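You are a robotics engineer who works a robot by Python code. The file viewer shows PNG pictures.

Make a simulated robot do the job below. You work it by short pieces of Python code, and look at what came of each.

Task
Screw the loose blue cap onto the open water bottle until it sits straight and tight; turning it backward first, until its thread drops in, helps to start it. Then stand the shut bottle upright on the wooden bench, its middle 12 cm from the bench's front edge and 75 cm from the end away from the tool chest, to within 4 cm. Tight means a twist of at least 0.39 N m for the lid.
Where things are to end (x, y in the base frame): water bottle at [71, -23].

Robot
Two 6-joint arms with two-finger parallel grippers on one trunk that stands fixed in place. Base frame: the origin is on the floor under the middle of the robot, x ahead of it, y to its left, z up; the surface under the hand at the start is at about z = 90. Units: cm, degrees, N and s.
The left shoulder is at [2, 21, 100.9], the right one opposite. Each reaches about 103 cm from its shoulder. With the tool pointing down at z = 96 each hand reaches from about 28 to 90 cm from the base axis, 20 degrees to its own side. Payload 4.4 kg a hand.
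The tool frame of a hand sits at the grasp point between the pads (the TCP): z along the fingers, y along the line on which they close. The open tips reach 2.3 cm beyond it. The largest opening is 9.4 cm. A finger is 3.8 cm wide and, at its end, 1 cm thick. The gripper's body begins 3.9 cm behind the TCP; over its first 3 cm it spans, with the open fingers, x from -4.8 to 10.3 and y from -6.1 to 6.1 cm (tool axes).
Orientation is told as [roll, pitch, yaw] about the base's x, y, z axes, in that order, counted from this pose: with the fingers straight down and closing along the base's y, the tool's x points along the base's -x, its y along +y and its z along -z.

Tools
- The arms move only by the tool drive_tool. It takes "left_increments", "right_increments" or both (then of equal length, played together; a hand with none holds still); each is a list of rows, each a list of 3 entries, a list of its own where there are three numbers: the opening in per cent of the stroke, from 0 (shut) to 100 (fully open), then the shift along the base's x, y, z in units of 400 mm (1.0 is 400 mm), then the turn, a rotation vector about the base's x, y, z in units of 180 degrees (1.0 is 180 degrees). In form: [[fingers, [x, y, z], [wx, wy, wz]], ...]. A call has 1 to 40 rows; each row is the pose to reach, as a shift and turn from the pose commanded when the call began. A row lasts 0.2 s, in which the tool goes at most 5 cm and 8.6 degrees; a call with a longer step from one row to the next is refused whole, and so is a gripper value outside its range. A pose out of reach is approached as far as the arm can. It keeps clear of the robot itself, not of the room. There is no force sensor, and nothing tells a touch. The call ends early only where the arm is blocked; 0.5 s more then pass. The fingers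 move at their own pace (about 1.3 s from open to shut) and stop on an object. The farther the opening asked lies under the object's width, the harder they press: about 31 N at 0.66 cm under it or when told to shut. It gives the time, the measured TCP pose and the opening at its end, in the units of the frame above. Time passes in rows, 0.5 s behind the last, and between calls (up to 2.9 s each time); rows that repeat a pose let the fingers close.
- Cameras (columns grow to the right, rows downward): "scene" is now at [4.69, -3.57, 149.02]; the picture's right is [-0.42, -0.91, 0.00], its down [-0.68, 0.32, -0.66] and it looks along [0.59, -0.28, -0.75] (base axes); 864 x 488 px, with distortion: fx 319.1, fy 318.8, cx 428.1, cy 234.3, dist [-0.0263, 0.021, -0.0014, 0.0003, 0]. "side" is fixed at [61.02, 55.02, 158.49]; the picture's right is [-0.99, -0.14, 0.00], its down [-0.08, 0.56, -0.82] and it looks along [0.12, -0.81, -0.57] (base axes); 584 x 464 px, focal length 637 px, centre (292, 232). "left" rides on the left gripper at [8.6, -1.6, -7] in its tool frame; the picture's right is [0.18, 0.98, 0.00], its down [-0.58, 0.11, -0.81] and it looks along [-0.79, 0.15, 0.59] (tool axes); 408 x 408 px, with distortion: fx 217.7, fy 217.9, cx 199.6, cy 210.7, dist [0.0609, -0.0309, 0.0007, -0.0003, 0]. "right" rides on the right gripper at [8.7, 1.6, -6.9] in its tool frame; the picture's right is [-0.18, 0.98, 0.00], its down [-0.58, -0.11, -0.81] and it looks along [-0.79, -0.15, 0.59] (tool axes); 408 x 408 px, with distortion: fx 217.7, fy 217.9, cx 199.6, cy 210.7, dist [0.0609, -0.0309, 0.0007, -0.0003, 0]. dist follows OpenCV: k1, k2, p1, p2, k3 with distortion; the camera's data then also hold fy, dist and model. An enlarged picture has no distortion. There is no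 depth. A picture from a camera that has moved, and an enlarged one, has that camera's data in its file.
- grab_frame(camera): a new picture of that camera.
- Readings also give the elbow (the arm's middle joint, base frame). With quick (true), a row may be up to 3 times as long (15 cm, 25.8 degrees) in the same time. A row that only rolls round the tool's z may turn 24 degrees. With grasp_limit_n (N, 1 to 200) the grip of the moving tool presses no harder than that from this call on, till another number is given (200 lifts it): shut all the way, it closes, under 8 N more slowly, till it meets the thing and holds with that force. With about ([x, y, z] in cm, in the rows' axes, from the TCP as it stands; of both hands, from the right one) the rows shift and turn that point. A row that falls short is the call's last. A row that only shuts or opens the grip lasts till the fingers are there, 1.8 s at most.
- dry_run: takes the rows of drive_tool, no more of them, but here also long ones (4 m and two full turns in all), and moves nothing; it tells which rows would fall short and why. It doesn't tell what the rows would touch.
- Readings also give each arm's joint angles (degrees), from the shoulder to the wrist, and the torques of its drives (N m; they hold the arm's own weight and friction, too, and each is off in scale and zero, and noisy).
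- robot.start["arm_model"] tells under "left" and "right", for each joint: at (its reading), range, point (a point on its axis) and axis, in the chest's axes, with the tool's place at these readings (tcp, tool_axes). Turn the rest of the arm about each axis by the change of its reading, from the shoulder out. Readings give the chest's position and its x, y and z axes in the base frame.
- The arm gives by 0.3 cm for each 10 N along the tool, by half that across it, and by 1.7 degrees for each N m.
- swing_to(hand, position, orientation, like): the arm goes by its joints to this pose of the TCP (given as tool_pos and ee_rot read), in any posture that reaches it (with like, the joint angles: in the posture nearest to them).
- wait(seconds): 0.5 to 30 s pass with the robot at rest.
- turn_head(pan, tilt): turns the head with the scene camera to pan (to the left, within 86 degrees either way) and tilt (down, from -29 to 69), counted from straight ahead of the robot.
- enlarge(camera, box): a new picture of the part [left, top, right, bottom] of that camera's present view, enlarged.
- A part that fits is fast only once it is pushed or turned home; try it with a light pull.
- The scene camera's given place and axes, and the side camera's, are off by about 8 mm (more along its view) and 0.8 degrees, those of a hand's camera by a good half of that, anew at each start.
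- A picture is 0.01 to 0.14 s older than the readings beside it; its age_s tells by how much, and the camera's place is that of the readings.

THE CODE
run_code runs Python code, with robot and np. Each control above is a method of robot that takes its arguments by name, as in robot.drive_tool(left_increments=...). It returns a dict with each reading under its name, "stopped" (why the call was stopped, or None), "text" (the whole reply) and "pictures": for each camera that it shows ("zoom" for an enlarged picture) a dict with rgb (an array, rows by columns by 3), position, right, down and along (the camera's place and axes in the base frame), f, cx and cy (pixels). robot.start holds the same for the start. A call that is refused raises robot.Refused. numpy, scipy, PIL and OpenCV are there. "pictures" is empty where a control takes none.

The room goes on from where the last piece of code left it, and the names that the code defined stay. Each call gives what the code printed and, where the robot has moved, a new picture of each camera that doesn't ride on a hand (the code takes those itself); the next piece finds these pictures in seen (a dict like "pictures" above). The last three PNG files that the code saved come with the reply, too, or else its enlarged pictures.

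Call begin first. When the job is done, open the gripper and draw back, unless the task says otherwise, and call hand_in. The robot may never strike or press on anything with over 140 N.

Request:
begin()

```text
The code runs in /workdir/runs/start0.
time: 0.0
left_tool_pos: [51.31, 13.15, 130.89]
left_ee_rot: [-0.1, 0.0, -5.8]
left_opening: 9.4
left_joint angles: [-32.7, 16.0, 0.0, 85.8, -16.7, 89.4, 28.9]
left_joint torques: [-7.23, -16.74, -0.36, -10.29, -1.03, 0.0, -0.25]
left_elbow: [15.75, 27.36, 144.96]
right_tool_pos: [61.39, -37.75, 124.61]
right_ee_rot: [0.0, 0.0, -5.8]
right_opening: 9.4
right_joint angles: [-5.0, 22.3, 0.0, 73.1, -20.0, 86.6, 12.2]
right_joint torques: [-6.51, -32.25, -0.84, -14.74, -1.27, 0.28, -0.05]
right_elbow: [23.35, -33.55, 140.6]
chest position: [-0.08, -0.02, 100.81]
chest axes: [[1.0, 0.0, 0.0], [0.0, 1.0, 0.0], [0.0, 0.0, 1.0]]
head pan, tilt: [-24.9, 49.0]
at 0 s; pictures: scene, side
```

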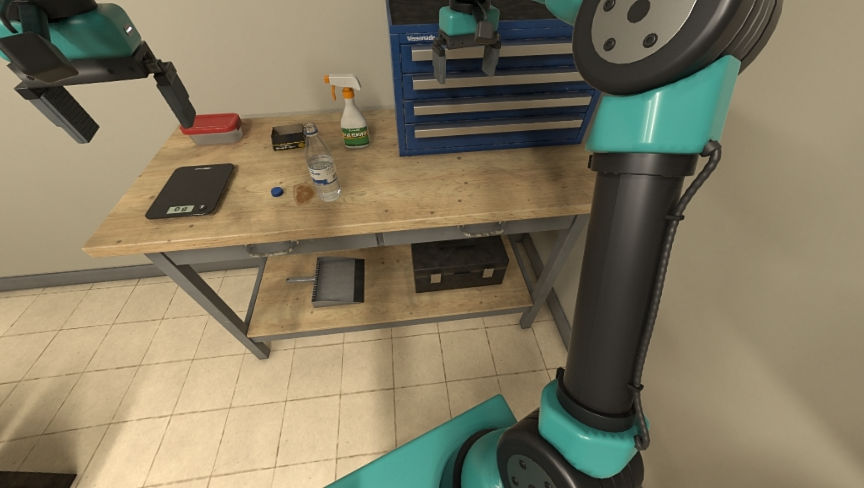

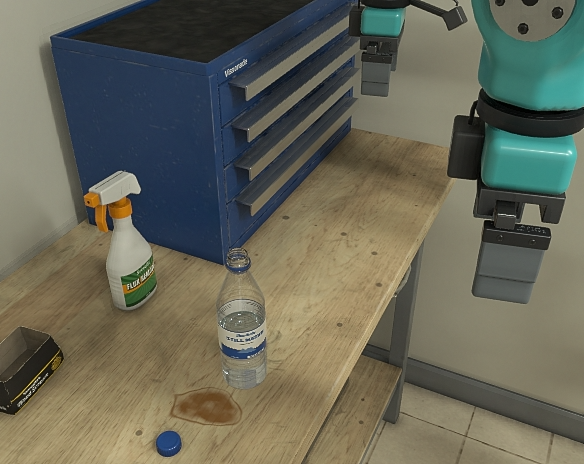

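```python
import numpy as np, cv2, json
from PIL import Image
s=robot.start
for k,v in s.items():
    if k=='pictures':
        for c,p in v.items():
            print(c,{a:(b if a!='rgb' else b.shape) for a,b in p.items()})
    else: print(k,v)
r=robot.enlarge(camera='scene',box=[240,110,380,220]); z1=r['pictures']['zoom']
print({a:(b if a!='rgb' else b.shape) for a,b in z1.items()})
r=robot.enlarge(camera='side',box=[120,230,320,464]); z2=r['pictures']['zoom']
print({a:(b if a!='rgb' else b.shape) for a,b in z2.items()})
```

```text
stopped None
text time: 0.0
left_tool_pos: [51.31, 13.15, 130.89]
left_ee_rot: [-0.1, 0.0, -5.8]
left_opening: 9.4
left_joint angles: [-32.7, 16.0, 0.0, 85.8, -16.7, 89.4, 28.9]
left_joint torques: [-7.23, -16.74, -0.36, -10.29, -1.03, 0.0, -0.25]
left_elbow: [15.75, 27.36, 144.96]
right_tool_pos: [61.39, -37.75, 124.61]
right_ee_rot: [0.0, 0.0, -5.8]
right_opening: 9.4
right_joint angles: [-5.0, 22.3, 0.0, 73.1, -20.0, 86.6, 12.2]
right_joint torques: [-6.51, -32.25, -0.84, -14.74, -1.27, 0.28, -0.05]
right_elbow: [23.35, -33.55, 140.6]
chest position: [-0.08, -0.02, 100.81]
chest axes: [[1.0, 0.0, 0.0], [0.0, 1.0, 0.0], [0.0, 0.0, 1.0]]
head pan, tilt: [-24.9, 49.0]
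time 0.0
left_tool_pos [51.31, 13.15, 130.89]
left_ee_rot [-0.1, 0.0, -5.8]
left_opening 9.4
left_joint angles [-32.7, 16.0, 0.0, 85.8, -16.7, 89.4, 28.9]
left_joint torques [-7.23, -16.74, -0.36, -10.29, -1.03, 0.0, -0.25]
left_elbow [15.75, 27.36, 144.96]
right_tool_pos [61.39, -37.75, 124.61]
right_ee_rot [0.0, 0.0, -5.8]
right_opening 9.4
right_joint angles [-5.0, 22.3, 0.0, 73.1, -20.0, 86.6, 12.2]
right_joint torques [-6.51, -32.25, -0.84, -14.74, -1.27, 0.28, -0.05]
right_elbow [23.35, -33.55, 140.6]
chest position [-0.08, -0.02, 100.81]
chest axes [[1.0, 0.0, 0.0], [0.0, 1.0, 0.0], [0.0, 0.0, 1.0]]
head pan, tilt [-24.9, 49.0]
scene {'position': array([  4.69,  -3.57, 149.02]), 'right': array([-0.4211, -0.907 ,  0.    ]), 'down': array([-0.6846,  0.3179, -0.6559]), 'along': array([ 0.5949, -0.2762, -0.7548]), 'f': 319.1, 'cx': 428.1, 'cy': 234.3, 'fy': 318.8, 'dist': array([-0.0263,  0.021 , -0.0014,  0.0003,  0.    ]), 'model': 'radial', 'age_s': 0.04, 'rgb': (488, 864, 3)}
right {'position': array([ 52.84, -35.04, 131.51]), 'right': array([ 0.2809,  0.9598, -0.0011]), 'down': array([ 0.5671, -0.1651,  0.8069]), 'along': array([ 0.7742, -0.2273, -0.5907]), 'f': 217.7, 'cx': 199.6, 'cy': 210.7, 'fy': 217.9, 'dist': array([ 0.0609, -0.0309,  0.0007, -0.0003,  0.    ]), 'model': 'radial', 'age_s': 0.042, 'rgb': (408, 408, 3)}
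left {'position': array([ 42.59,  12.49, 137.98]), 'right': array([-0.0855,  0.9963, -0.0023]), 'down': array([0.5884, 0.0524, 0.8069]), 'along': array([ 0.804 ,  0.0676, -0.5907]), 'f': 217.7, 'cx': 199.6, 'cy': 210.7, 'fy': 217.9, 'dist': array([ 0.0609, -0.0309,  0.0007, -0.0003,  0.    ]), 'model': 'radial', 'age_s': 0.024, 'rgb': (408, 408, 3)}
side {'position': array([ 61.02,  55.02, 158.49]), 'right': array([-0.9896, -0.1437,  0.    ]), 'down': array([-0.0817,  0.5628, -0.8225]), 'along': array([ 0.1182, -0.814 , -0.5687]), 'f': 637.4, 'cx': 292.0, 'cy': 232.0, 'age_s': 0.065, 'rgb': (464, 584, 3)}
arm_model {'left': {'at': [-32.73, 15.98, 0.0, 85.78, -16.73, 89.38, 28.87], 'range': [[-129.0, 129.0], [-84.0, 118.0], [0.0, 0.0], [2.0, 147.0], [-164.0, 164.0], [-115.0, 115.0], [-172.0, 172.0]], 'point': [[2.0, 14.84, -16.77], [2.0, 20.96, 0.0], [5.25, 23.62, 13.38], [16.15, 27.45, 44.28], [26.61, 21.68, 48.09], [51.36, 13.21, 47.84], [51.36, 13.21, 40.84]], 'axis': [[0.0, 0.3429, 0.9394], [0.5407, 0.7902, -0.2885], [0.0, 0.0, 0.0], [0.5407, 0.7902, -0.2885], [-0.8236, 0.5671, 0.01], [0.5671, 0.8236, -0.0006], [-0.0003, 0.001, 1.0]], 'slides': [False, False, False, False, False, False, False], 'tcp': [51.37, 13.19, 30.14], 'tool_axes': [[-0.9951, 0.0991, -0.0004], [0.0991, 0.9951, -0.0009], [0.0003, -0.001, -1.0]]}, 'right': {'at': [-4.97, 22.34, 0.0, 73.09, -20.01, 86.6, 12.18], 'range': [[-129.0, 129.0], [-84.0, 118.0], [0.0, 0.0], [2.0, 147.0], [-164.0, 164.0], [-115.0, 115.0], [-172.0, 172.0]], 'point': [[2.0, -14.84, -16.77], [2.0, -20.96, 0.0], [7.31, -24.98, 12.35], [23.49, -33.5, 39.8], [35.63, -33.53, 42.95], [61.41, -37.69, 41.46], [61.41, -37.69, 34.46]], 'axis': [[0.0, 0.3429, -0.9394], [-0.0866, 0.9358, 0.3416], [0.0, 0.0, 0.0], [-0.0866, 0.9358, 0.3416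], [0.9918, 0.1134, -0.0593], [-0.1136, 0.9935, 0.0], [0.0, 0.0, -1.0]], 'slides': [False, False, False, False, False, False, False], 'tcp': [61.41, -37.69, 23.76], 'tool_axes': [[-0.9951, 0.0986, 0.0], [0.0986, 0.9951, 0.0], [0.0, 0.0, -1.0]]}}
{'position': array([  4.69,  -3.57, 149.02]), 'right': array([-0.4211, -0.907 ,  0.    ]), 'down': array([-0.6846,  0.3179, -0.6559]), 'along': array([ 0.5949, -0.2762, -0.7548]), 'f': 1400.6, 'cx': 953.4, 'cy': 549.0, 'age_s': 0.04, 'rgb': (486, 864, 3)}
{'position': array([ 61.02,  55.02, 158.49]), 'right': array([-0.9896, -0.1437,  0.    ]), 'down': array([-0.0817,  0.5628, -0.8225]), 'along': array([ 0.1182, -0.814 , -0.5687]), 'f': 1263.9, 'cx': 434.8, 'cy': 4.0, 'age_s': 0.065, 'rgb': (464, 584, 3)}
at 0 s; pictures: 002_zoom.png, 003_zoom.png
```

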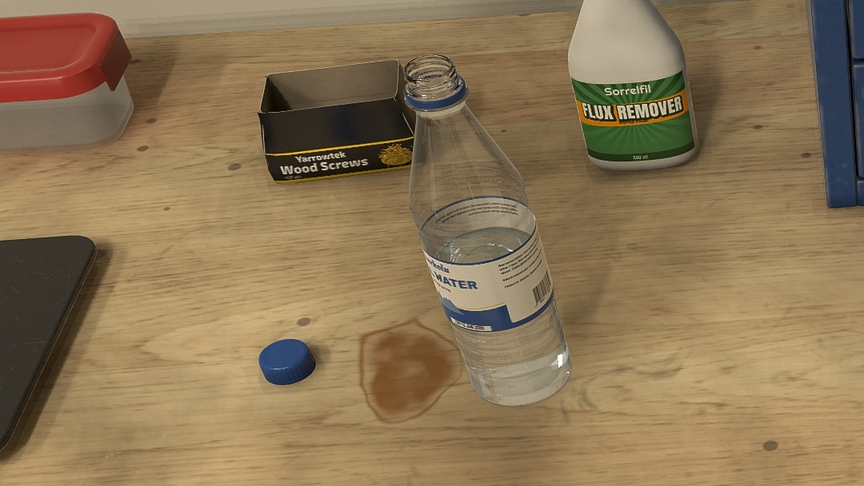

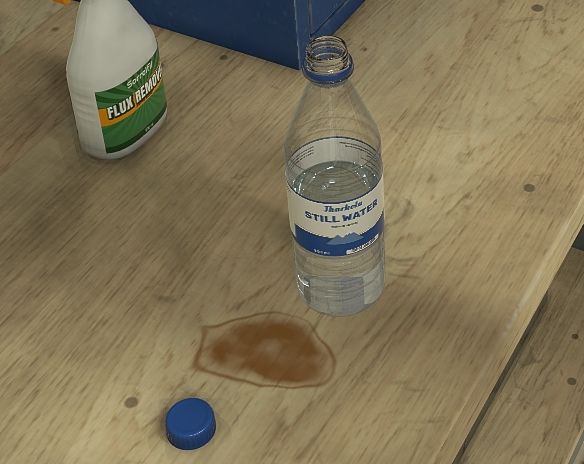

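```python
def ray(p,u,v):
    fy=p.get('fy',p['f'])
    if 'dist' in p:
        K=np.array([[p['f'],0,p['cx']],[0,fy,p['cy']],[0,0,1]])
        x,y=cv2.undistortPoints(np.array([[[u,v]]],float),K,np.array(p['dist']))[0,0]
    else:
        x,y=(u-p['cx'])/p['f'],(v-p['cy'])/fy
    d=x*np.array(p['right'])+y*np.array(p['down'])+np.array(p['along'])
    return np.array(p['position'],float),d/np.linalg.norm(d)
def onz(p,u,v,z):
    o,d=ray(p,u,v); return o+d*(z-o[2])/d[2]
def tri(*obs):
    A=np.zeros((3,3));b=np.zeros(3);R=[]
    for p,u,v in obs:
        o,d=ray(p,u,v);M=np.eye(3)-np.outer(d,d);A+=M;b+=M@o;R.append((o,M))
    x=np.linalg.solve(A,b)
    return x,[round(float(np.linalg.norm(M@(x-o))),2) for o,M in R]
def proj(p,X):
    X=np.atleast_2d(X)-p['position']
    c=np.stack([X@p['right'],X@p['down'],X@p['along']],1)
    K=np.array([[p['f'],0,p['cx']],[0,p.get('fy',p['f']),p['cy']],[0,0,1]])
    return cv2.projectPoints(c,np.zeros(3),np.zeros(3),K,np.array(p.get('dist',np.zeros(5)),float))[0][:,0]
np.set_printoptions(precision=2,suppress=True)
print('cap top',tri((z1,286,355),(z2,190,417)))
print('mouth',tri((z1,430,68),(z2,326,48)))
print('knot',tri((z1,304,322),(z2,131,402)))
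print('knot2',tri((z1,770,446),(z2,529,188)))
sc=s['pictures']['scene'];sd=s['pictures']['side']
for uv in [(82,248),(300,232),(590,205),(184,120),(400,155)]:
    print(uv,onz(sc,*uv,90))
for uv in [(300,463),(450,178),(225,262)]:
    print(uv,onz(sd,*uv,90))
print(onz(z1,520,375,90),onz(z2,340,285,90))
Image.fromarray(s['pictures']['left']['rgb']).save('l.png');Image.fromarray(s['pictures']['right']['rgb']).save('r.png')
```

```text
cap top (array([83.9 ,  6.21, 90.23]), [0.27, 0.27])
mouth (array([ 76.87,  -7.12, 110.64]), [0.33, 0.33])
knot (array([88.48,  4.85, 89.06]), [0.33, 0.33])
knot2 (array([ 64.11, -19.06,  89.45]), [0.33, 0.33])
(82, 248) [81.63 50.96 90.  ]
(300, 232) [65.22  3.29 90.  ]
(590, 205) [ 42.36 -68.83  90.  ]
(184, 120) [137.42  31.55  90.  ]
(400, 155) [ 84.75 -31.04  90.  ]
(300, 463) [67.04  6.67 90.  ]
(450, 178) [ 44.53 -68.13  90.  ]
(225, 262) [ 85.64 -32.07  90.  ]
[75.71 -6.64 90.  ] [76.9  -6.77 90.  ]
at 0 s; pictures: l.png, r.png
```

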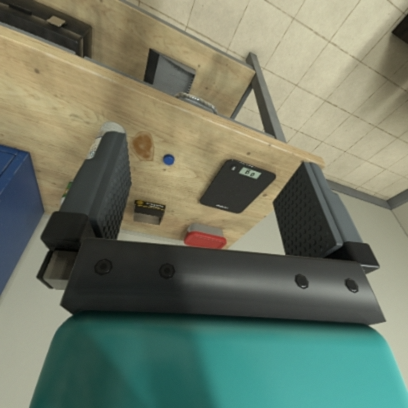

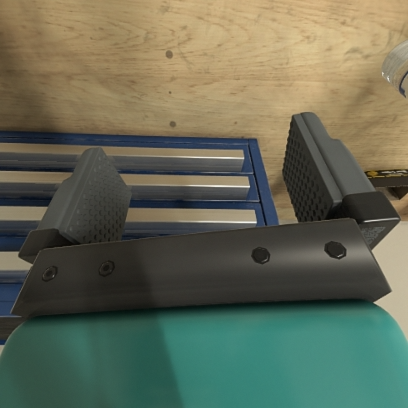

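```python
from scipy.spatial.transform import Rotation as Rot
from scipy.optimize import least_squares
R0=np.diag([-1.,1,-1])
def rpy2R(e): return Rot.from_euler('xyz',e,degrees=True).as_matrix()@R0
def R2rpy(R): return Rot.from_matrix(R@R0.T).as_euler('xyz',degrees=True)
def Rz(a): return Rot.from_euler('z',a,degrees=True).as_matrix()
AM=s['arm_model'];CH=np.array(s['chest position'])
def fk(h,q,pts=False):
    m=AM[h];R=np.eye(3);t=np.zeros(3);P=[]
    for i in range(7):
        a=np.array(m['axis'][i]);p=np.array(m['point'][i])
        P.append(R@p+t+CH)
        if np.linalg.norm(a)<.5: continue
        Ri=Rot.from_rotvec(a/np.linalg.norm(a)*np.radians(q[i]-m['at'][i])).as_matrix()
        t=R@(p-Ri@p)+t;R=R@Ri
    pos=R@np.array(m['tcp'])+t+CH;RR=R@np.array(m['tool_axes']).T
    return (pos,RR,P) if pts else (pos,RR)
def ik(h,pos,R,n=30,seed=None):
    m=AM[h];idx=[0,1,3,4,5,6];rg=np.array(m['range'])[idx];out=[];rs=np.random.RandomState(0)
    def full(x): q=np.zeros(7);q[idx]=x;return q
    def f(x):
        p,RR=fk(h,full(x));return np.r_[p-pos,20*Rot.from_matrix(RR@R.T).as_rotvec()]
    for k in range(n):
        x0=rs.uniform(rg[:,0],rg[:,1]) if seed is None else np.clip(np.array(seed)[idx],rg[:,0]+.1,rg[:,1]-.1)
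        r=least_squares(f,x0,bounds=(rg[:,0],rg[:,1]),max_nfev=60)
        if r.cost<1e-3 and not any(np.abs(full(r.x)-o).max()<2 for o in out): out.append(full(r.x))
        if seed is not None: break
    return out
def Rside(yaw,pitch=0,up=True):
    z=np.array([np.cos(np.radians(yaw))*np.cos(np.radians(pitch)),np.sin(np.radians(yaw))*np.cos(np.radians(pitch)),-np.sin(np.radians(pitch))])
    x=np.array([0,0,1.]) if up else np.array([0,0,-1.]);x=x-z*(x@z);x/=np.linalg.norm(x)
    return np.stack([x,np.cross(z,x),z],1)
for yaw in [0,20,40,60]:
  for P in [(77,-7,98),(70,-5,98),(71,-23,98)]:
    for q in ik('right',np.array(P),Rside(yaw),n=12): print(yaw,P,q.round(0),fk('right',q,True)[2][3].round(0))
for P in [(83.9,6.2,92),(77,-7,112.5),(70,-5,112.5),(70,-5,118)]:
    for q in ik('left',np.array(P),rpy2R([0,0,0]),n=12): print('L',P,q.round(0))
```

```text
0 (77, -7, 98) [-18.  53.   0. 100.  21. -64. 151.] [ 40. -18. 128.]
0 (70, -5, 98) [-23.  51.   0. 111.  24. -73. 152.] [ 38. -16. 131.]
0 (71, -23, 98) [ -5.  43.   0. 117.   5. -70. 158.] [ 37. -29. 131.]
20 (77, -7, 98) [  0.  51.   0.  99. 157.  56.  -8.] [ 41. -30. 125.]
20 (77, -7, 98) [-13.  51.   0. 105.  -7. -59. 164.] [ 40. -22. 129.]
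20 (70, -5, 98) [-17.  48.   0. 116.  -2. -67. 162.] [ 38. -20. 131.]
20 (70, -5, 98) [ -2.  48.   0. 112. 161.  65. -13.] [ 39. -30. 128.]
20 (71, -23, 98) [ 15.  42.   0. 107. 139.  58.   1.] [ 35. -40. 128.]
20 (71, -23, 98) [  2.  41.   0. 119. -23. -65. 169.] [ 36. -33. 131.]
40 (77, -7, 98) [  2.  51.   0.  89. 124.  50.  17.] [ 41. -31. 125.]
40 (70, -5, 98) [  1.  47.   0. 103. 131.  56.   7.] [ 39. -32. 127.]
40 (71, -23, 98) [ 16.  43.   0.  96. 110.  57.  24.] [ 35. -41. 127.]
60 (77, -7, 98) [ 2. 54.  0. 77. 95. 57. 42.] [ 42. -31. 123.]
60 (77, -7, 98) [  -0.   52.    0.  100.  -69.  -60. -163.] [ 41. -30. 125.]
60 (70, -5, 98) [  2.  49.   0.  92. 102.  58.  30.] [ 40. -32. 126.]
60 (71, -23, 98) [16. 46.  0. 85. 87. 67. 42.] [ 37. -40. 125.]
60 (71, -23, 98) [  15.   44.    0.  108.  -84.  -67. -161.] [ 36. -40. 127.]
L (83.9, 6.2, 92) [-16.  75.   0.  33. -20.  79.  21.]
L (83.9, 6.2, 92) [  -7.   77.    0.   21.  160.  -85. -171.]
L (70, -5, 112.5) [-32.  51.   0.  59. -17.  81.  36.]
L (70, -5, 112.5) [ -22.   52.    0.   51.  161.  -85. -155.]
L (70, -5, 118) [-33.  52.   0.  50. -17.  89.  35.]
L (70, -5, 118) [ -23.   53.    0.   42.  162.  -94. -157.]
at 0 s; pictures: none, as the robot has not moved
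```

```python
last={k:v for k,v in s.items()}
cmd={h:[np.array(s[h+'_tool_pos'],float),rpy2R(s[h+'_ee_rot']),100.] for h in ['left','right']}
def meas(h): return np.array(last[h+'_tool_pos'],float),rpy2R(last[h+'_ee_rot'])
def sync(h): cmd[h][0],cmd[h][1]=meas(h)
def show(h):
    print(h,'t',last['time'],'pos',last[h+'_tool_pos'],'rot',last[h+'_ee_rot'],'open',last[h+'_opening'],'| cmd',cmd[h][0].round(2),R2rpy(cmd[h][1]).round(1),'\n   q',last[h+'_joint angles'],'tau',last[h+'_joint torques'],'stopped',last.get('stopped'))
def upd(r):
    last.update({k:v for k,v in r.items() if k!='pictures'}); return r
def mkrows(h,pos=None,R=None,grip=None,step=2.5,astep=6,hold=0,n=None,rv=None):
    p0,Rc,g0=cmd[h]
    pos=p0 if pos is None else np.array(pos,float);g=g0 if grip is None else grip
    if rv is None: rv=Rot.from_matrix((Rc if R is None else R)@Rc.T).as_rotvec()
    d=pos-p0
    if n is None: n=max(1,int(np.ceil(np.linalg.norm(d)/step)),int(np.ceil(np.degrees(np.linalg.norm(rv))/astep)))
    rows=[[float(g),list(map(float,d*k/n/40)),list(map(float,rv*k/n/np.pi))] for k in range(1,n+1)]
    rows+=[rows[-1]]*hold
    return rows,[pos,Rot.from_rotvec(rv).as_matrix()@Rc,g]
def move(h,pos=None,R=None,grip=None,step=2.5,astep=6,hold=0,n=None,rv=None,quiet=False,**kw):
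    rows,new=mkrows(h,pos,R,grip,step,astep,hold,n,rv)
    r=upd(robot.drive_tool(**{h+'_increments':rows},**kw));cmd[h]=new
    if r['stopped']: print('STOPPED',r['text'])
    if not quiet: show(h)
    return r
def dry(h,**k):
    rows,new=mkrows(h,**k);print(robot.dry_run(**{h+'_increments':rows})['text'])
def grab(c,fn=None,scale=2):
    r=robot.grab_frame(camera=c);p=r['pictures'][c]
    if fn: Image.fromarray(p['rgb']).resize((p['rgb'].shape[1]*scale,p['rgb'].shape[0]*scale),Image.BICUBIC).save(fn)
    return p
def zoom(c,box,fn=None):
    p=robot.enlarge(camera=c,box=[int(round(b)) for b in box])['pictures']['zoom']
    if fn: Image.fromarray(p['rgb']).save(fn)
    return p
dry('left',pos=[70,6,120],R=rpy2R([0,0,-10]))
move('left',pos=[70,6,120],R=rpy2R([0,0,-10]))
L1=grab('left','l1.png')
```

```text
every row is in reach
left t 2.5 pos [70.18, 6.14, 120.05] rot [0.0, 0.1, -9.8] open 9.4 | cmd [ 70.   6. 120.] [  0.   0. -10.] 
   q [-26.6, 44.0, 0.0, 57.5, -17.8, 88.0, 18.9] tau [-12.01, -33.05, -0.29, -10.06, -1.11, -0.05, -0.22] stopped None
at 2 s; pictures: scene, side, l1.png
```

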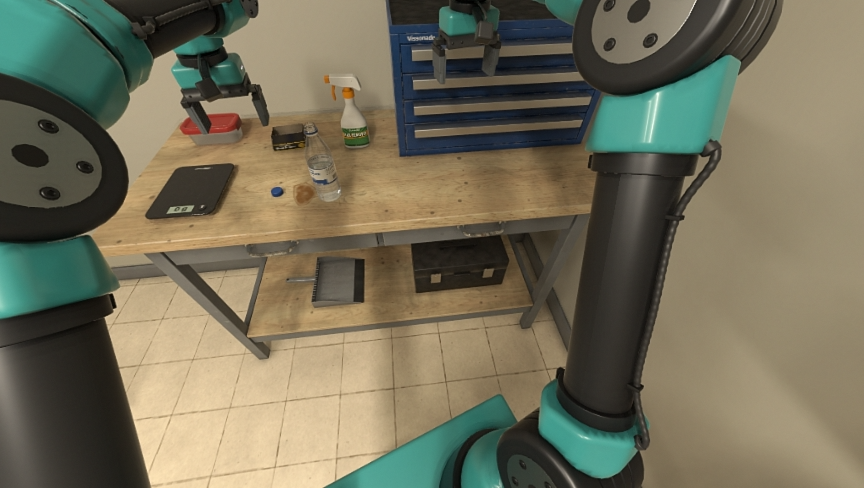

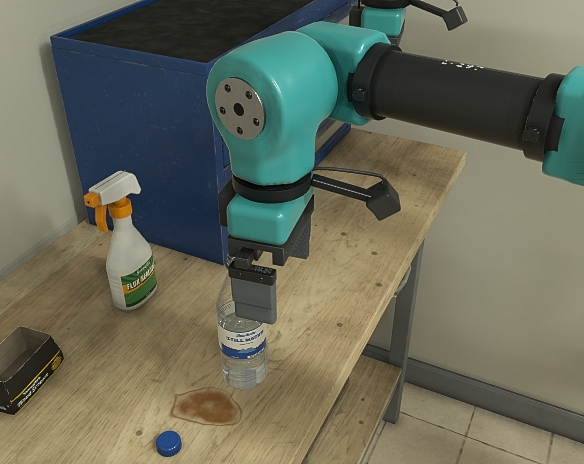

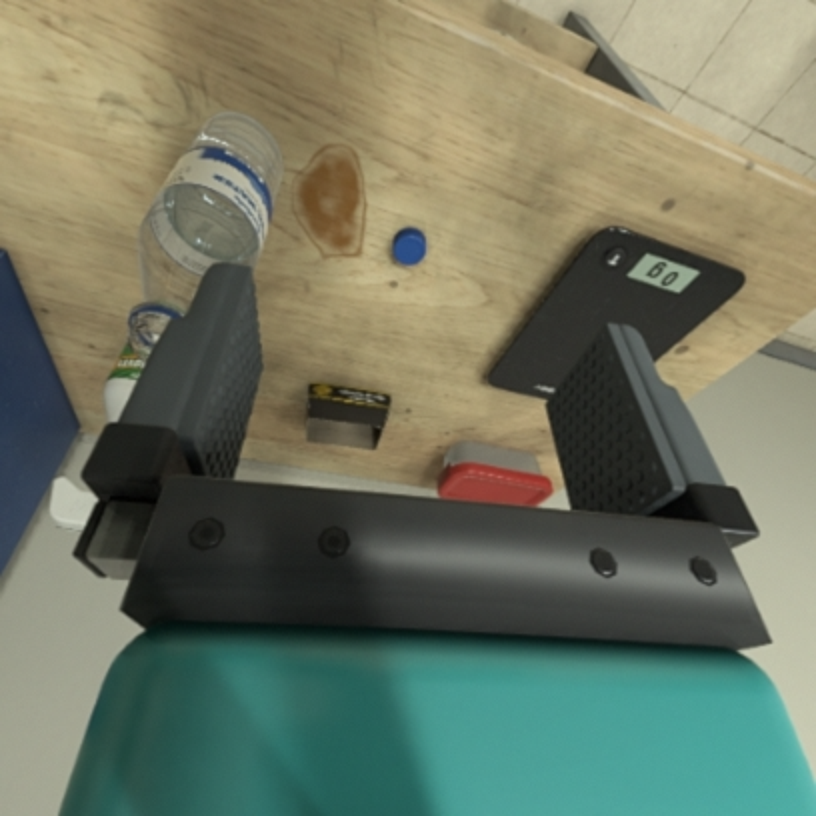

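```python
robot.wait(seconds=0.5)
move('left',pos=[71,-5,118],R=rpy2R([0,0,-20]),hold=2)
L2=grab('left','l2.png')
print(proj(L2,[76.9,-7.1,110.6]))
u,v=proj(L2,[76.9,-7.1,110])[0]
Z2=zoom('left',[u-40,v-40,u+40,v+40],'z2.png')
zs=zoom('scene',[290,110,334,150],'zs.png')
```

```text
left t 4.5 pos [70.95, -4.93, 118.05] rot [0.1, 0.2, -19.8] open 9.4 | cmd [ 71.  -5. 118.] [  0.   0. -20.] 
   q [-32.7, 54.0, 0.0, 46.0, -16.8, 91.4, 14.2] tau [-12.18, -36.67, -0.43, -9.98, -0.97, -0.08, -0.21] stopped None
[[186.79 181.59]]
at 5 s; pictures: scene, side, l2.png, z2.png, zs.png
```

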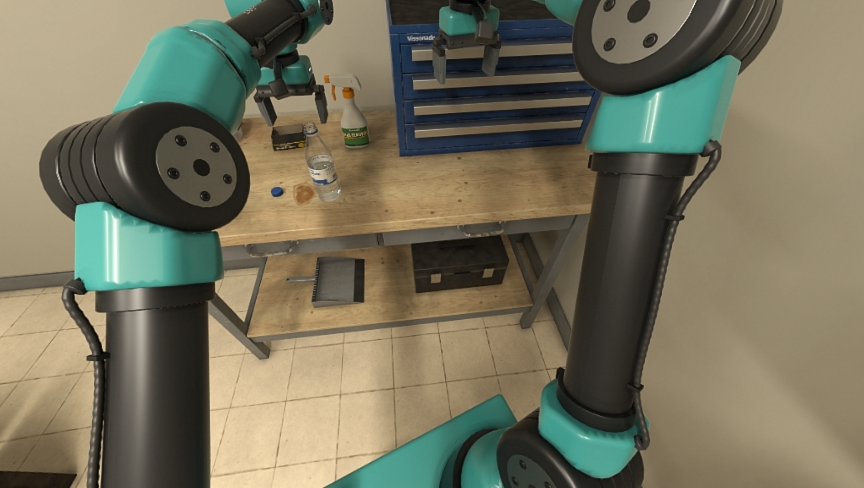

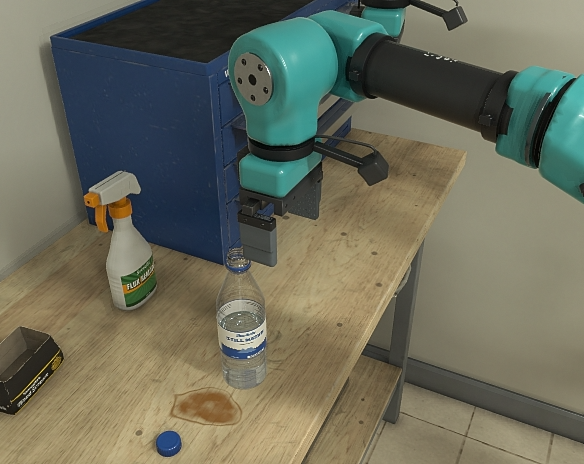

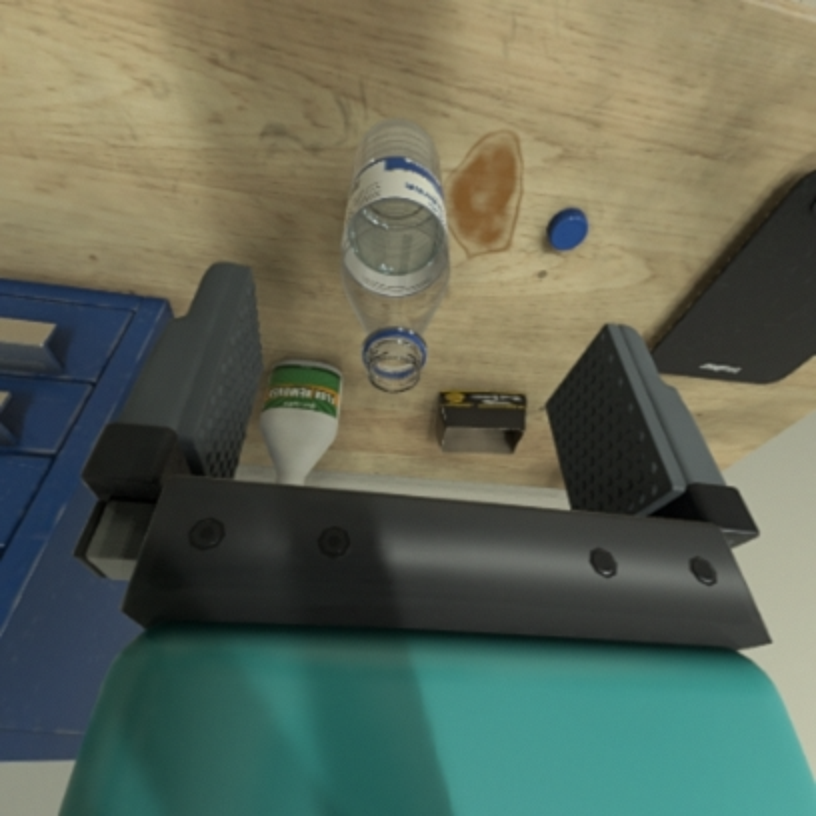

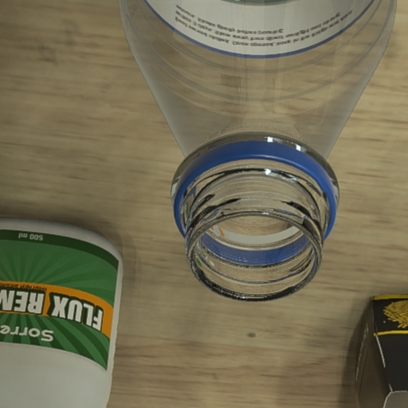

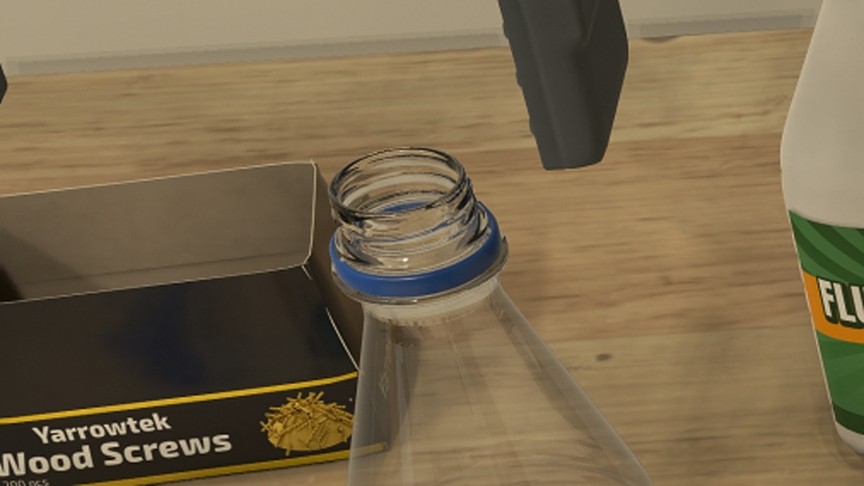

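```python
print(tri((Z2,254,256),(zs,398,184),(z2,326,48)))
views=[]
def snap(h):
    p=grab(h);p=dict(p);p['tp'],p['tR']=meas(h);return p
views.append(snap('left'))
for pos,e in [([70,8,118],[0,0,-70]),([74,12,110],[0,0,-110]),([76,12,104],[0,0,-40]),([76,12,104],[0,-20,0]),([76,14,104],[0,0,50]),([76,14,106],[15,10,10]),([76,14,112],[0,0,110])]:
    move('left',pos=pos,R=rpy2R(e),hold=3,astep=8)
    views.append(snap('left'))
im=np.vstack([np.hstack([v['rgb'] for v in views[:4]]),np.hstack([v['rgb'] for v in views[4:8]])])
Image.fromarray(im).save('views.png')
```

```text
(array([ 76.9 ,  -6.64, 110.96]), [0.6, 0.63, 0.34])
left t 6.6 pos [70.11, 7.93, 118.23] rot [0.1, -0.2, -69.8] open 9.4 | cmd [ 70.   8. 118.] [  0.   0. -70.] 
   q [-24.9, 42.2, 0.0, 62.7, -18.1, 83.9, -41.6] tau [-11.73, -32.29, -0.42, -10.27, -1.11, -0.03, -0.2] stopped None
left t 8.3 pos [73.92, 12.11, 110.0] rot [-0.1, 0.0, -109.7] open 9.4 | cmd [ 74.  12. 110.] [   0.    0. -110.] 
   q [-18.9, 46.7, 0.0, 63.8, -19.5, 77.1, -85.3] tau [-13.08, -35.01, -0.29, -10.44, -1.06, 0.05, -0.19] stopped None
left t 10.8 pos [76.06, 12.0, 104.09] rot [-0.2, 0.1, -39.7] open 9.4 | cmd [ 76.  12. 104.] [  0.   0. -40.] 
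   q [-16.8, 51.2, 0.0, 63.5, -20.0, 72.6, -15.7] tau [-13.58, -37.06, -0.35, -9.84, -0.98, -0.02, -0.28] stopped None
left t 12.7 pos [75.99, 12.07, 104.15] rot [-0.2, -20.1, 0.1] open 9.4 | cmd [ 76.  12. 104.] [ -0. -20.   0.] 
   q [-17.3, 43.0, 0.0, 84.2, -35.8, 44.1, 38.0] tau [-12.3, -33.07, -0.35, -10.44, -0.92, -0.26, -0.28] stopped None
left t 14.8 pos [76.1, 14.01, 104.06] rot [0.2, 0.0, 50.1] open 9.4 | cmd [ 76.  14. 104.] [ 0.  0. 50.] 
   q [-15.6, 50.5, 0.0, 63.7, -20.4, 72.7, 73.0] tau [-13.59, -37.16, -0.19, -10.06, -1.05, -0.08, -0.29] stopped None
left t 16.7 pos [76.07, 13.96, 106.08] rot [15.2, 10.1, 10.1] open 9.4 | cmd [ 76.  14. 106.] [15. 10. 10.] 
   q [-17.4, 58.6, 0.0, 48.5, -27.0, 96.3, 31.0] tau [-14.09, -39.25, -0.22, -9.92, -1.12, 0.26, -0.22] stopped None
left t 20.0 pos [76.13, 14.06, 112.03] rot [0.3, 0.3, 110.3] open 9.4 | cmd [ 76.  14. 112.] [  0.   0. 110.] 
   q [-17.4, 49.3, 0.0, 54.3, -18.9, 83.2, 131.0] tau [-13.27, -36.17, -0.34, -10.25, -1.02, 0.01, -0.29] stopped None
at 20 s; pictures: scene, side, views.png
```

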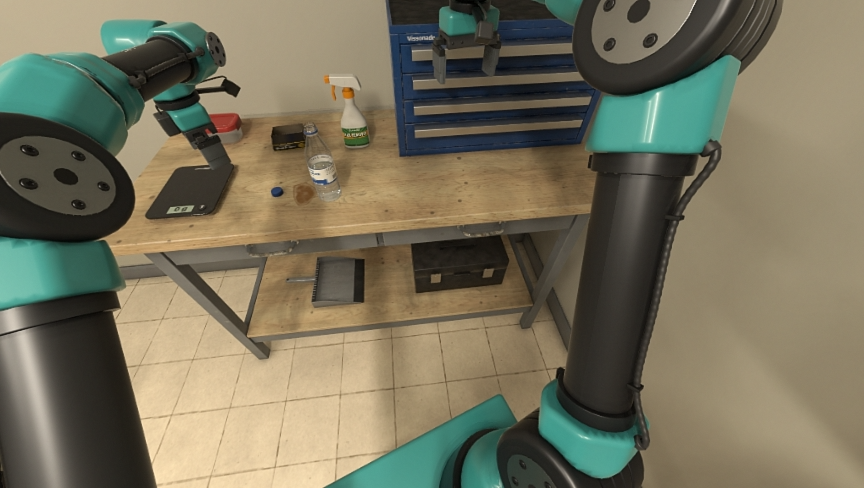

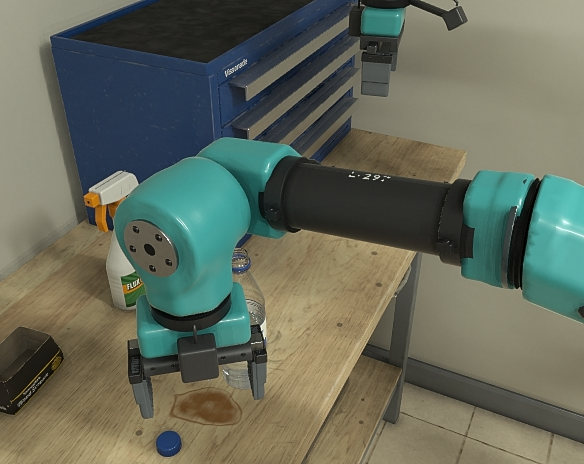

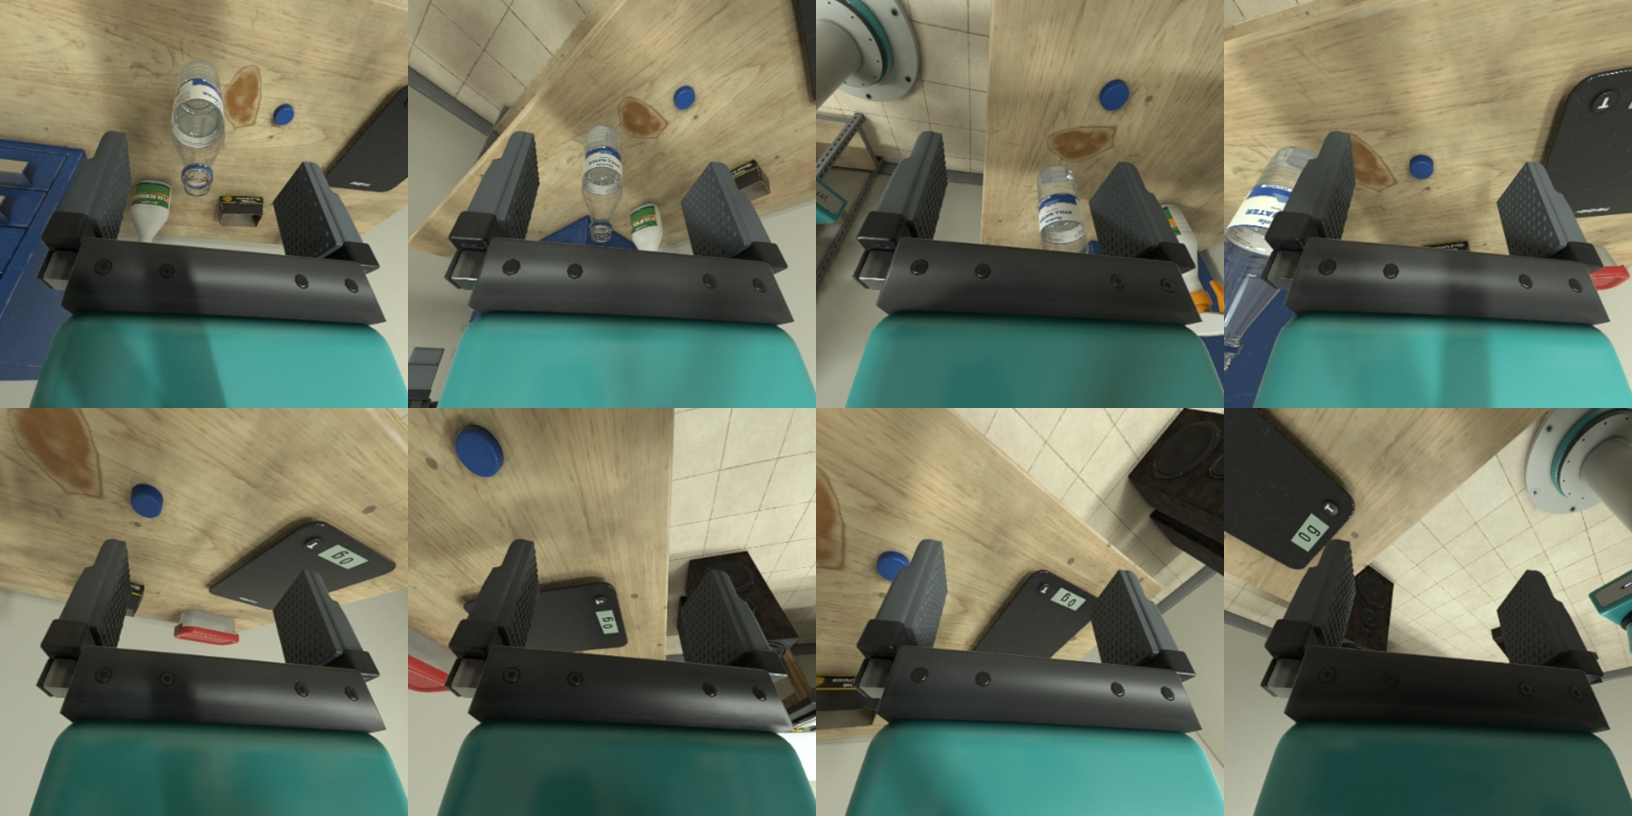

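```python
def corr(p,x):
    q=dict(p);B=np.stack([p['right'],p['down'],p['along']],1)
    U,_,Vt=np.linalg.svd(B);B=U@Vt
    q['position']=p['position']+B@x[:3];B=B@Rot.from_rotvec(np.radians(x[3:6])).as_matrix()
    q['right'],q['down'],q['along']=B.T;return q
X0,X1,Y0,Y1,RES=60,105,-30,40,0.1
gx,gy=np.meshgrid(np.arange(X0,X1,RES),np.arange(Y0,Y1,RES))
hm=np.full((408,408),255,np.uint8)
cv2.fillPoly(hm,[np.array([[30,290],[35,210],[80,150],[103,125],[130,125],[137,180],[128,232],[280,240],[267,200],[300,155],[322,157],[345,190],[388,245],[408,330],[408,408],[0,408]])],0)
def ortho(p,z,hand):
    P=np.stack([gx.ravel(),gy.ravel(),np.full(gx.size,z)],1)-p['position']
    c=np.stack([P@p['right'],P@p['down'],P@p['along']],1);x=c[:,0]/c[:,2];y=c[:,1]/c[:,2];r2=x*x+y*y
    k=p.get('dist',np.zeros(5));f=1+k[0]*r2+k[1]*r2*r2
    u=(x*f+2*k[2]*x*y+k[3]*(r2+2*x*x))*p['f']+p['cx'];v=(y*f+k[2]*(r2+2*y*y)+2*k[3]*x*y)*p.get('fy',p['f'])+p['cy']
    bad=(c[:,2]<=0)|(r2>2.2);u[bad]=-10;v[bad]=-10
    u=u.reshape(gx.shape).astype(np.float32);v=v.reshape(gx.shape).astype(np.float32)
    im=cv2.remap(p['rgb'],u,v,cv2.INTER_CUBIC)
    m=cv2.remap(hm if hand else np.full(p['rgb'].shape[:2],255,np.uint8),u,v,cv2.INTER_NEAREST)
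    hsv=cv2.cvtColor(im,cv2.COLOR_RGB2HSV);m[(hsv[...,0]<8)|(hsv[...,0]>30)|(hsv[...,1]<45)]=0
    m[gx<82.3-0.328*(51.4-gy)+1.5]=0
    g=np.log(im[...,1].astype(np.float32)+10);g=cv2.GaussianBlur(g,(0,0),1.2)-cv2.GaussianBlur(g,(0,0),8)
    return im,g,m
allv=[(L1,0)]+[(v,0) for v in views[:7]]+[(z1,1),(z2,2),(sd,2)]
def match(xs,z,sr):
    ps=[corr(p,xs[k]) for p,k in allv];O=[ortho(p,z,k==0) for p,(_,k) in zip(ps,allv)];M=[];w=22
    for i in range(len(O)):
      for j in range(i+1,len(O)):
        if allv[i][1] and allv[i][1]==allv[j][1]: continue
        for r in range(w+sr,gx.shape[0]-w-sr,22):
          for c in range(w+sr,gx.shape[1]-w-sr,22):
            if O[i][2][r-w:r+w+1,c-w:c+w+1].min()==0 or O[j][2][r-w:r+w+1,c-w:c+w+1].min()==0: continue
            R_=cv2.matchTemplate(O[j][1][r-w-sr:r+w+sr+1,c-w-sr:c+w+sr+1],O[i][1][r-w:r+w+1,c-w:c+w+1],cv2.TM_CCOEFF_NORMED)
            _,mx,_,(a,b)=cv2.minMaxLoc(R_)
            if mx<0.78 or min(a,b)==0 or max(a,b)==2*sr: continue
            da=0.5*(R_[b,a-1]-R_[b,a+1])/(R_[b,a-1]-2*mx+R_[b,a+1]);db=0.5*(R_[b-1,a]-R_[b+1,a])/(R_[b-1,a]-2*mx+R_[b+1,a])
            Pi=np.array([gx[r,c],gy[r,c],z]);Pj=Pi+RES*np.array([a+da-sr,b+db-sr,0])
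            def cam(p,P): d=P-p['position'];return np.array([d@p['right'],d@p['down'],d@p['along']])
            M.append((i,j,cam(ps[i],Pi),cam(ps[j],Pj)))
    return M,O
def solve(M,xs,z):
    I=np.array([m[0] for m in M]);J=np.array([m[1] for m in M]);A=np.array([m[2] for m in M]);Bv=np.array([m[3] for m in M]);nv=len(allv)
    def f(x):
        xs=x[:18].reshape(3,6);z=x[18];e=x[19:].reshape(nv,6)
        ps=[corr(p,xs[k]+e[n]*(k==0)) for n,(p,k) in enumerate(allv)]
        Bs=np.array([np.stack([p['right'],p['down'],p['along']],1) for p in ps]);Os=np.array([p['position'] for p in ps])
        def hit(I,A):
            d=np.einsum('nij,nj->ni',Bs[I],A);return (Os[I]+d*((z-Os[I,2])/d[:,2])[:,None])[:,:2]
        r=(hit(I,A)-hit(J,Bv)).ravel()/0.08
        r=np.sign(r)*np.sqrt(np.log1p(r*r))*0.5
        return np.r_[r,xs[0]/[.3,.3,.3,.4,.4,.4],xs[1]/.7,xs[2]/.7,(e/[.04,.04,.04,.08,.08,.08]).ravel()]
    r=least_squares(f,np.r_[xs.ravel(),z,np.zeros(nv*6)],max_nfev=40)
    cov=np.linalg.inv(r.jac.T@r.jac)
    print(len(M),'med',np.median(np.abs(r.fun[:2*len(M)])),'\n',r.x[:18].reshape(3,6),r.x[18],'\nsd',np.sqrt(np.diag(cov))[:19])
    return r.x[:18].reshape(3,6),r.x[18]
xs=np.zeros((3,6));zb=89.4
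for sr in [18,6]:
    M,O=match(xs,zb,sr);xs,zb=solve(M,xs,zb)
Image.fromarray(np.vstack([np.hstack([o[0] for o in O[:5]]),np.hstack([o[0] for o in O[5:10]])])).resize((1500,933)).save('o.png')
```

```text
1907 med 0.12444945466486741 
 [[-0.68 -0.05 -0.66 -0.36 -0.07 -0.19]
 [ 0.14  0.16 -0.    0.67 -0.16  0.06]
 [-0.53  0.02  0.49  0.01  0.26  0.13]] 89.98734843586908 
sd [0.04 0.09 0.07 0.05 0.12 0.08 0.19 0.15 0.19 0.06 0.11 0.1  0.18 0.15
 0.16 0.07 0.14 0.08 0.13]
2086 med 0.11944324270933572 
 [[-0.67 -0.05 -0.68 -0.36 -0.1  -0.18]
 [ 0.16  0.17 -0.03  0.67 -0.16  0.08]
 [-0.52  0.07  0.48  0.04  0.27  0.16]] 89.98206802949798 
sd [0.04 0.09 0.07 0.05 0.12 0.08 0.19 0.14 0.19 0.05 0.11 0.1  0.17 0.15
 0.15 0.07 0.13 0.08 0.12]
at 20 s; pictures: o.png
```

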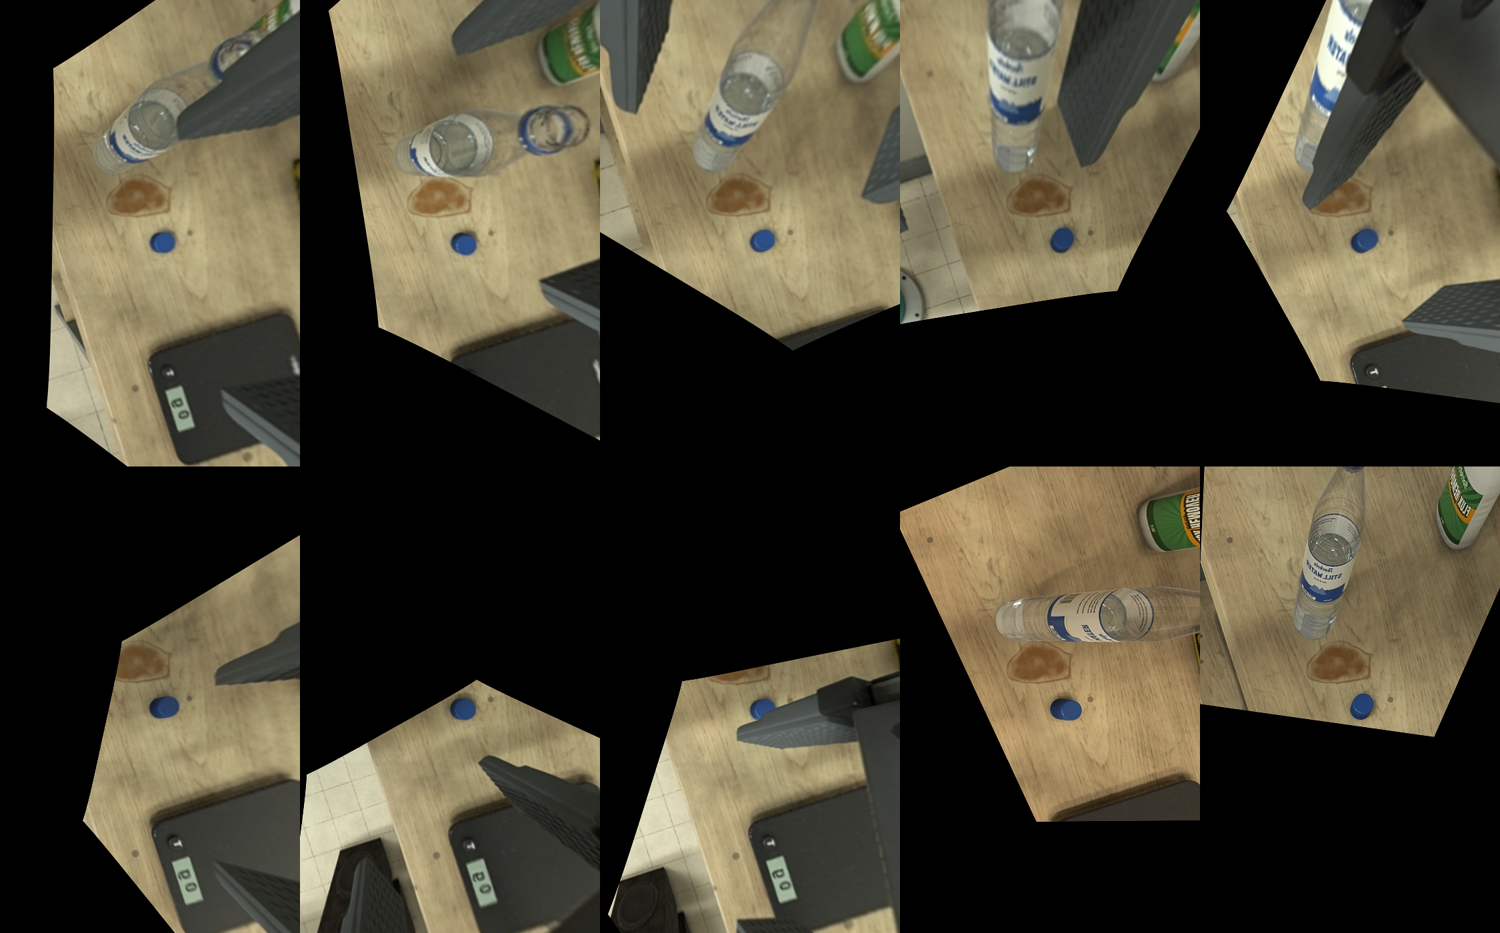

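```python
XS={'left':xs[0],'scene':xs[1],'side':xs[2],'right':np.zeros(6)}
C=lambda p,c:corr(p,XS[c])
mouth,e=tri((C(Z2,'left'),254,256),(C(zs,'scene'),398,184),(C(z2,'side'),326,48));print('mouth',mouth,e)
print('cap',tri((C(z1,'scene'),286,355),(C(z2,'side'),190,417)))
def circ(c,r,n=90,R=np.eye(3)):
    a=np.linspace(0,2*np.pi,n);return np.array(c)+np.stack([r*np.cos(a),r*np.sin(a),0*a],1)@R.T
def draw(p,curves,scale=2,col=(255,0,0)):
    im=cv2.resize(p['rgb'],None,fx=scale,fy=scale,interpolation=cv2.INTER_CUBIC)
    for cu in curves:
        uv=(proj(p,cu)+.5)*scale-.5
        for u,v in uv: cv2.circle(im,(int(round(u)),int(round(v))),1,col,-1)
    return im
# cap by blue silhouettes
def blue(p):
    a=p['rgb'].astype(float);return (a[...,2]>a[...,0]*1.05)&(a[...,2]>a[...,1]*1.05)
def capcont(p,guess):
    m=blue(p).astype(np.uint8);cs,_=cv2.findContours(m,cv2.RETR_EXTERNAL,cv2.CHAIN_APPROX_NONE);g=proj(p,guess)[0]
    cs=[c for c in cs if len(c)>20];c=max(cs,key=lambda c:cv2.pointPolygonTest(c,(float(g[0]),float(g[1])),True));return c[:,0].astype(float)
obs=[C(z1,'scene'),C(z2,'side')]+[C(v,'left') for v in views[:6]]
cont=[capcont(p,[83.5,6.2,91]) for p in obs]
an=np.linspace(0,2*np.pi,24,endpoint=False);D=np.stack([np.cos(an),np.sin(an)],1)
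def f(x):
    P=np.vstack([circ([x[0],x[1],90],x[2]),circ([x[0],x[1],90+x[3]],x[2])])
    return np.concatenate([((proj(p,P)@D.T).max(0)-(c@D.T).max(0)-.5)/p['f']*np.linalg.norm(p['position']-P[0]) for p,c in zip(obs,cont)])
r=least_squares(f,[83.5,6.2,1.5,1.3]);print('cap fit',r.x,r.fun.std());capx=r.x
cur=[circ([mouth[0],mouth[1],z],rr) for z,rr in [(mouth[2],1.25),(90,3.0),(97,3.1),(102,3.1)]]
Image.fromarray(draw(C(z1,'scene'),cur)).save('a.png');Image.fromarray(draw(C(z2,'side'),cur)).save('b.png');Image.fromarray(draw(C(Z2,'left'),cur)).save('c.png')
```

```text
mouth [ 77.05  -6.95 111.17] [0.08, 0.07, 0.03]
cap (array([84.04,  6.22, 91.  ]), [0.03, 0.03])
cap fit [84.04  6.33  1.53  1.14] 0.09007837201762313
at 20 s; pictures: a.png, b.png, c.png
```

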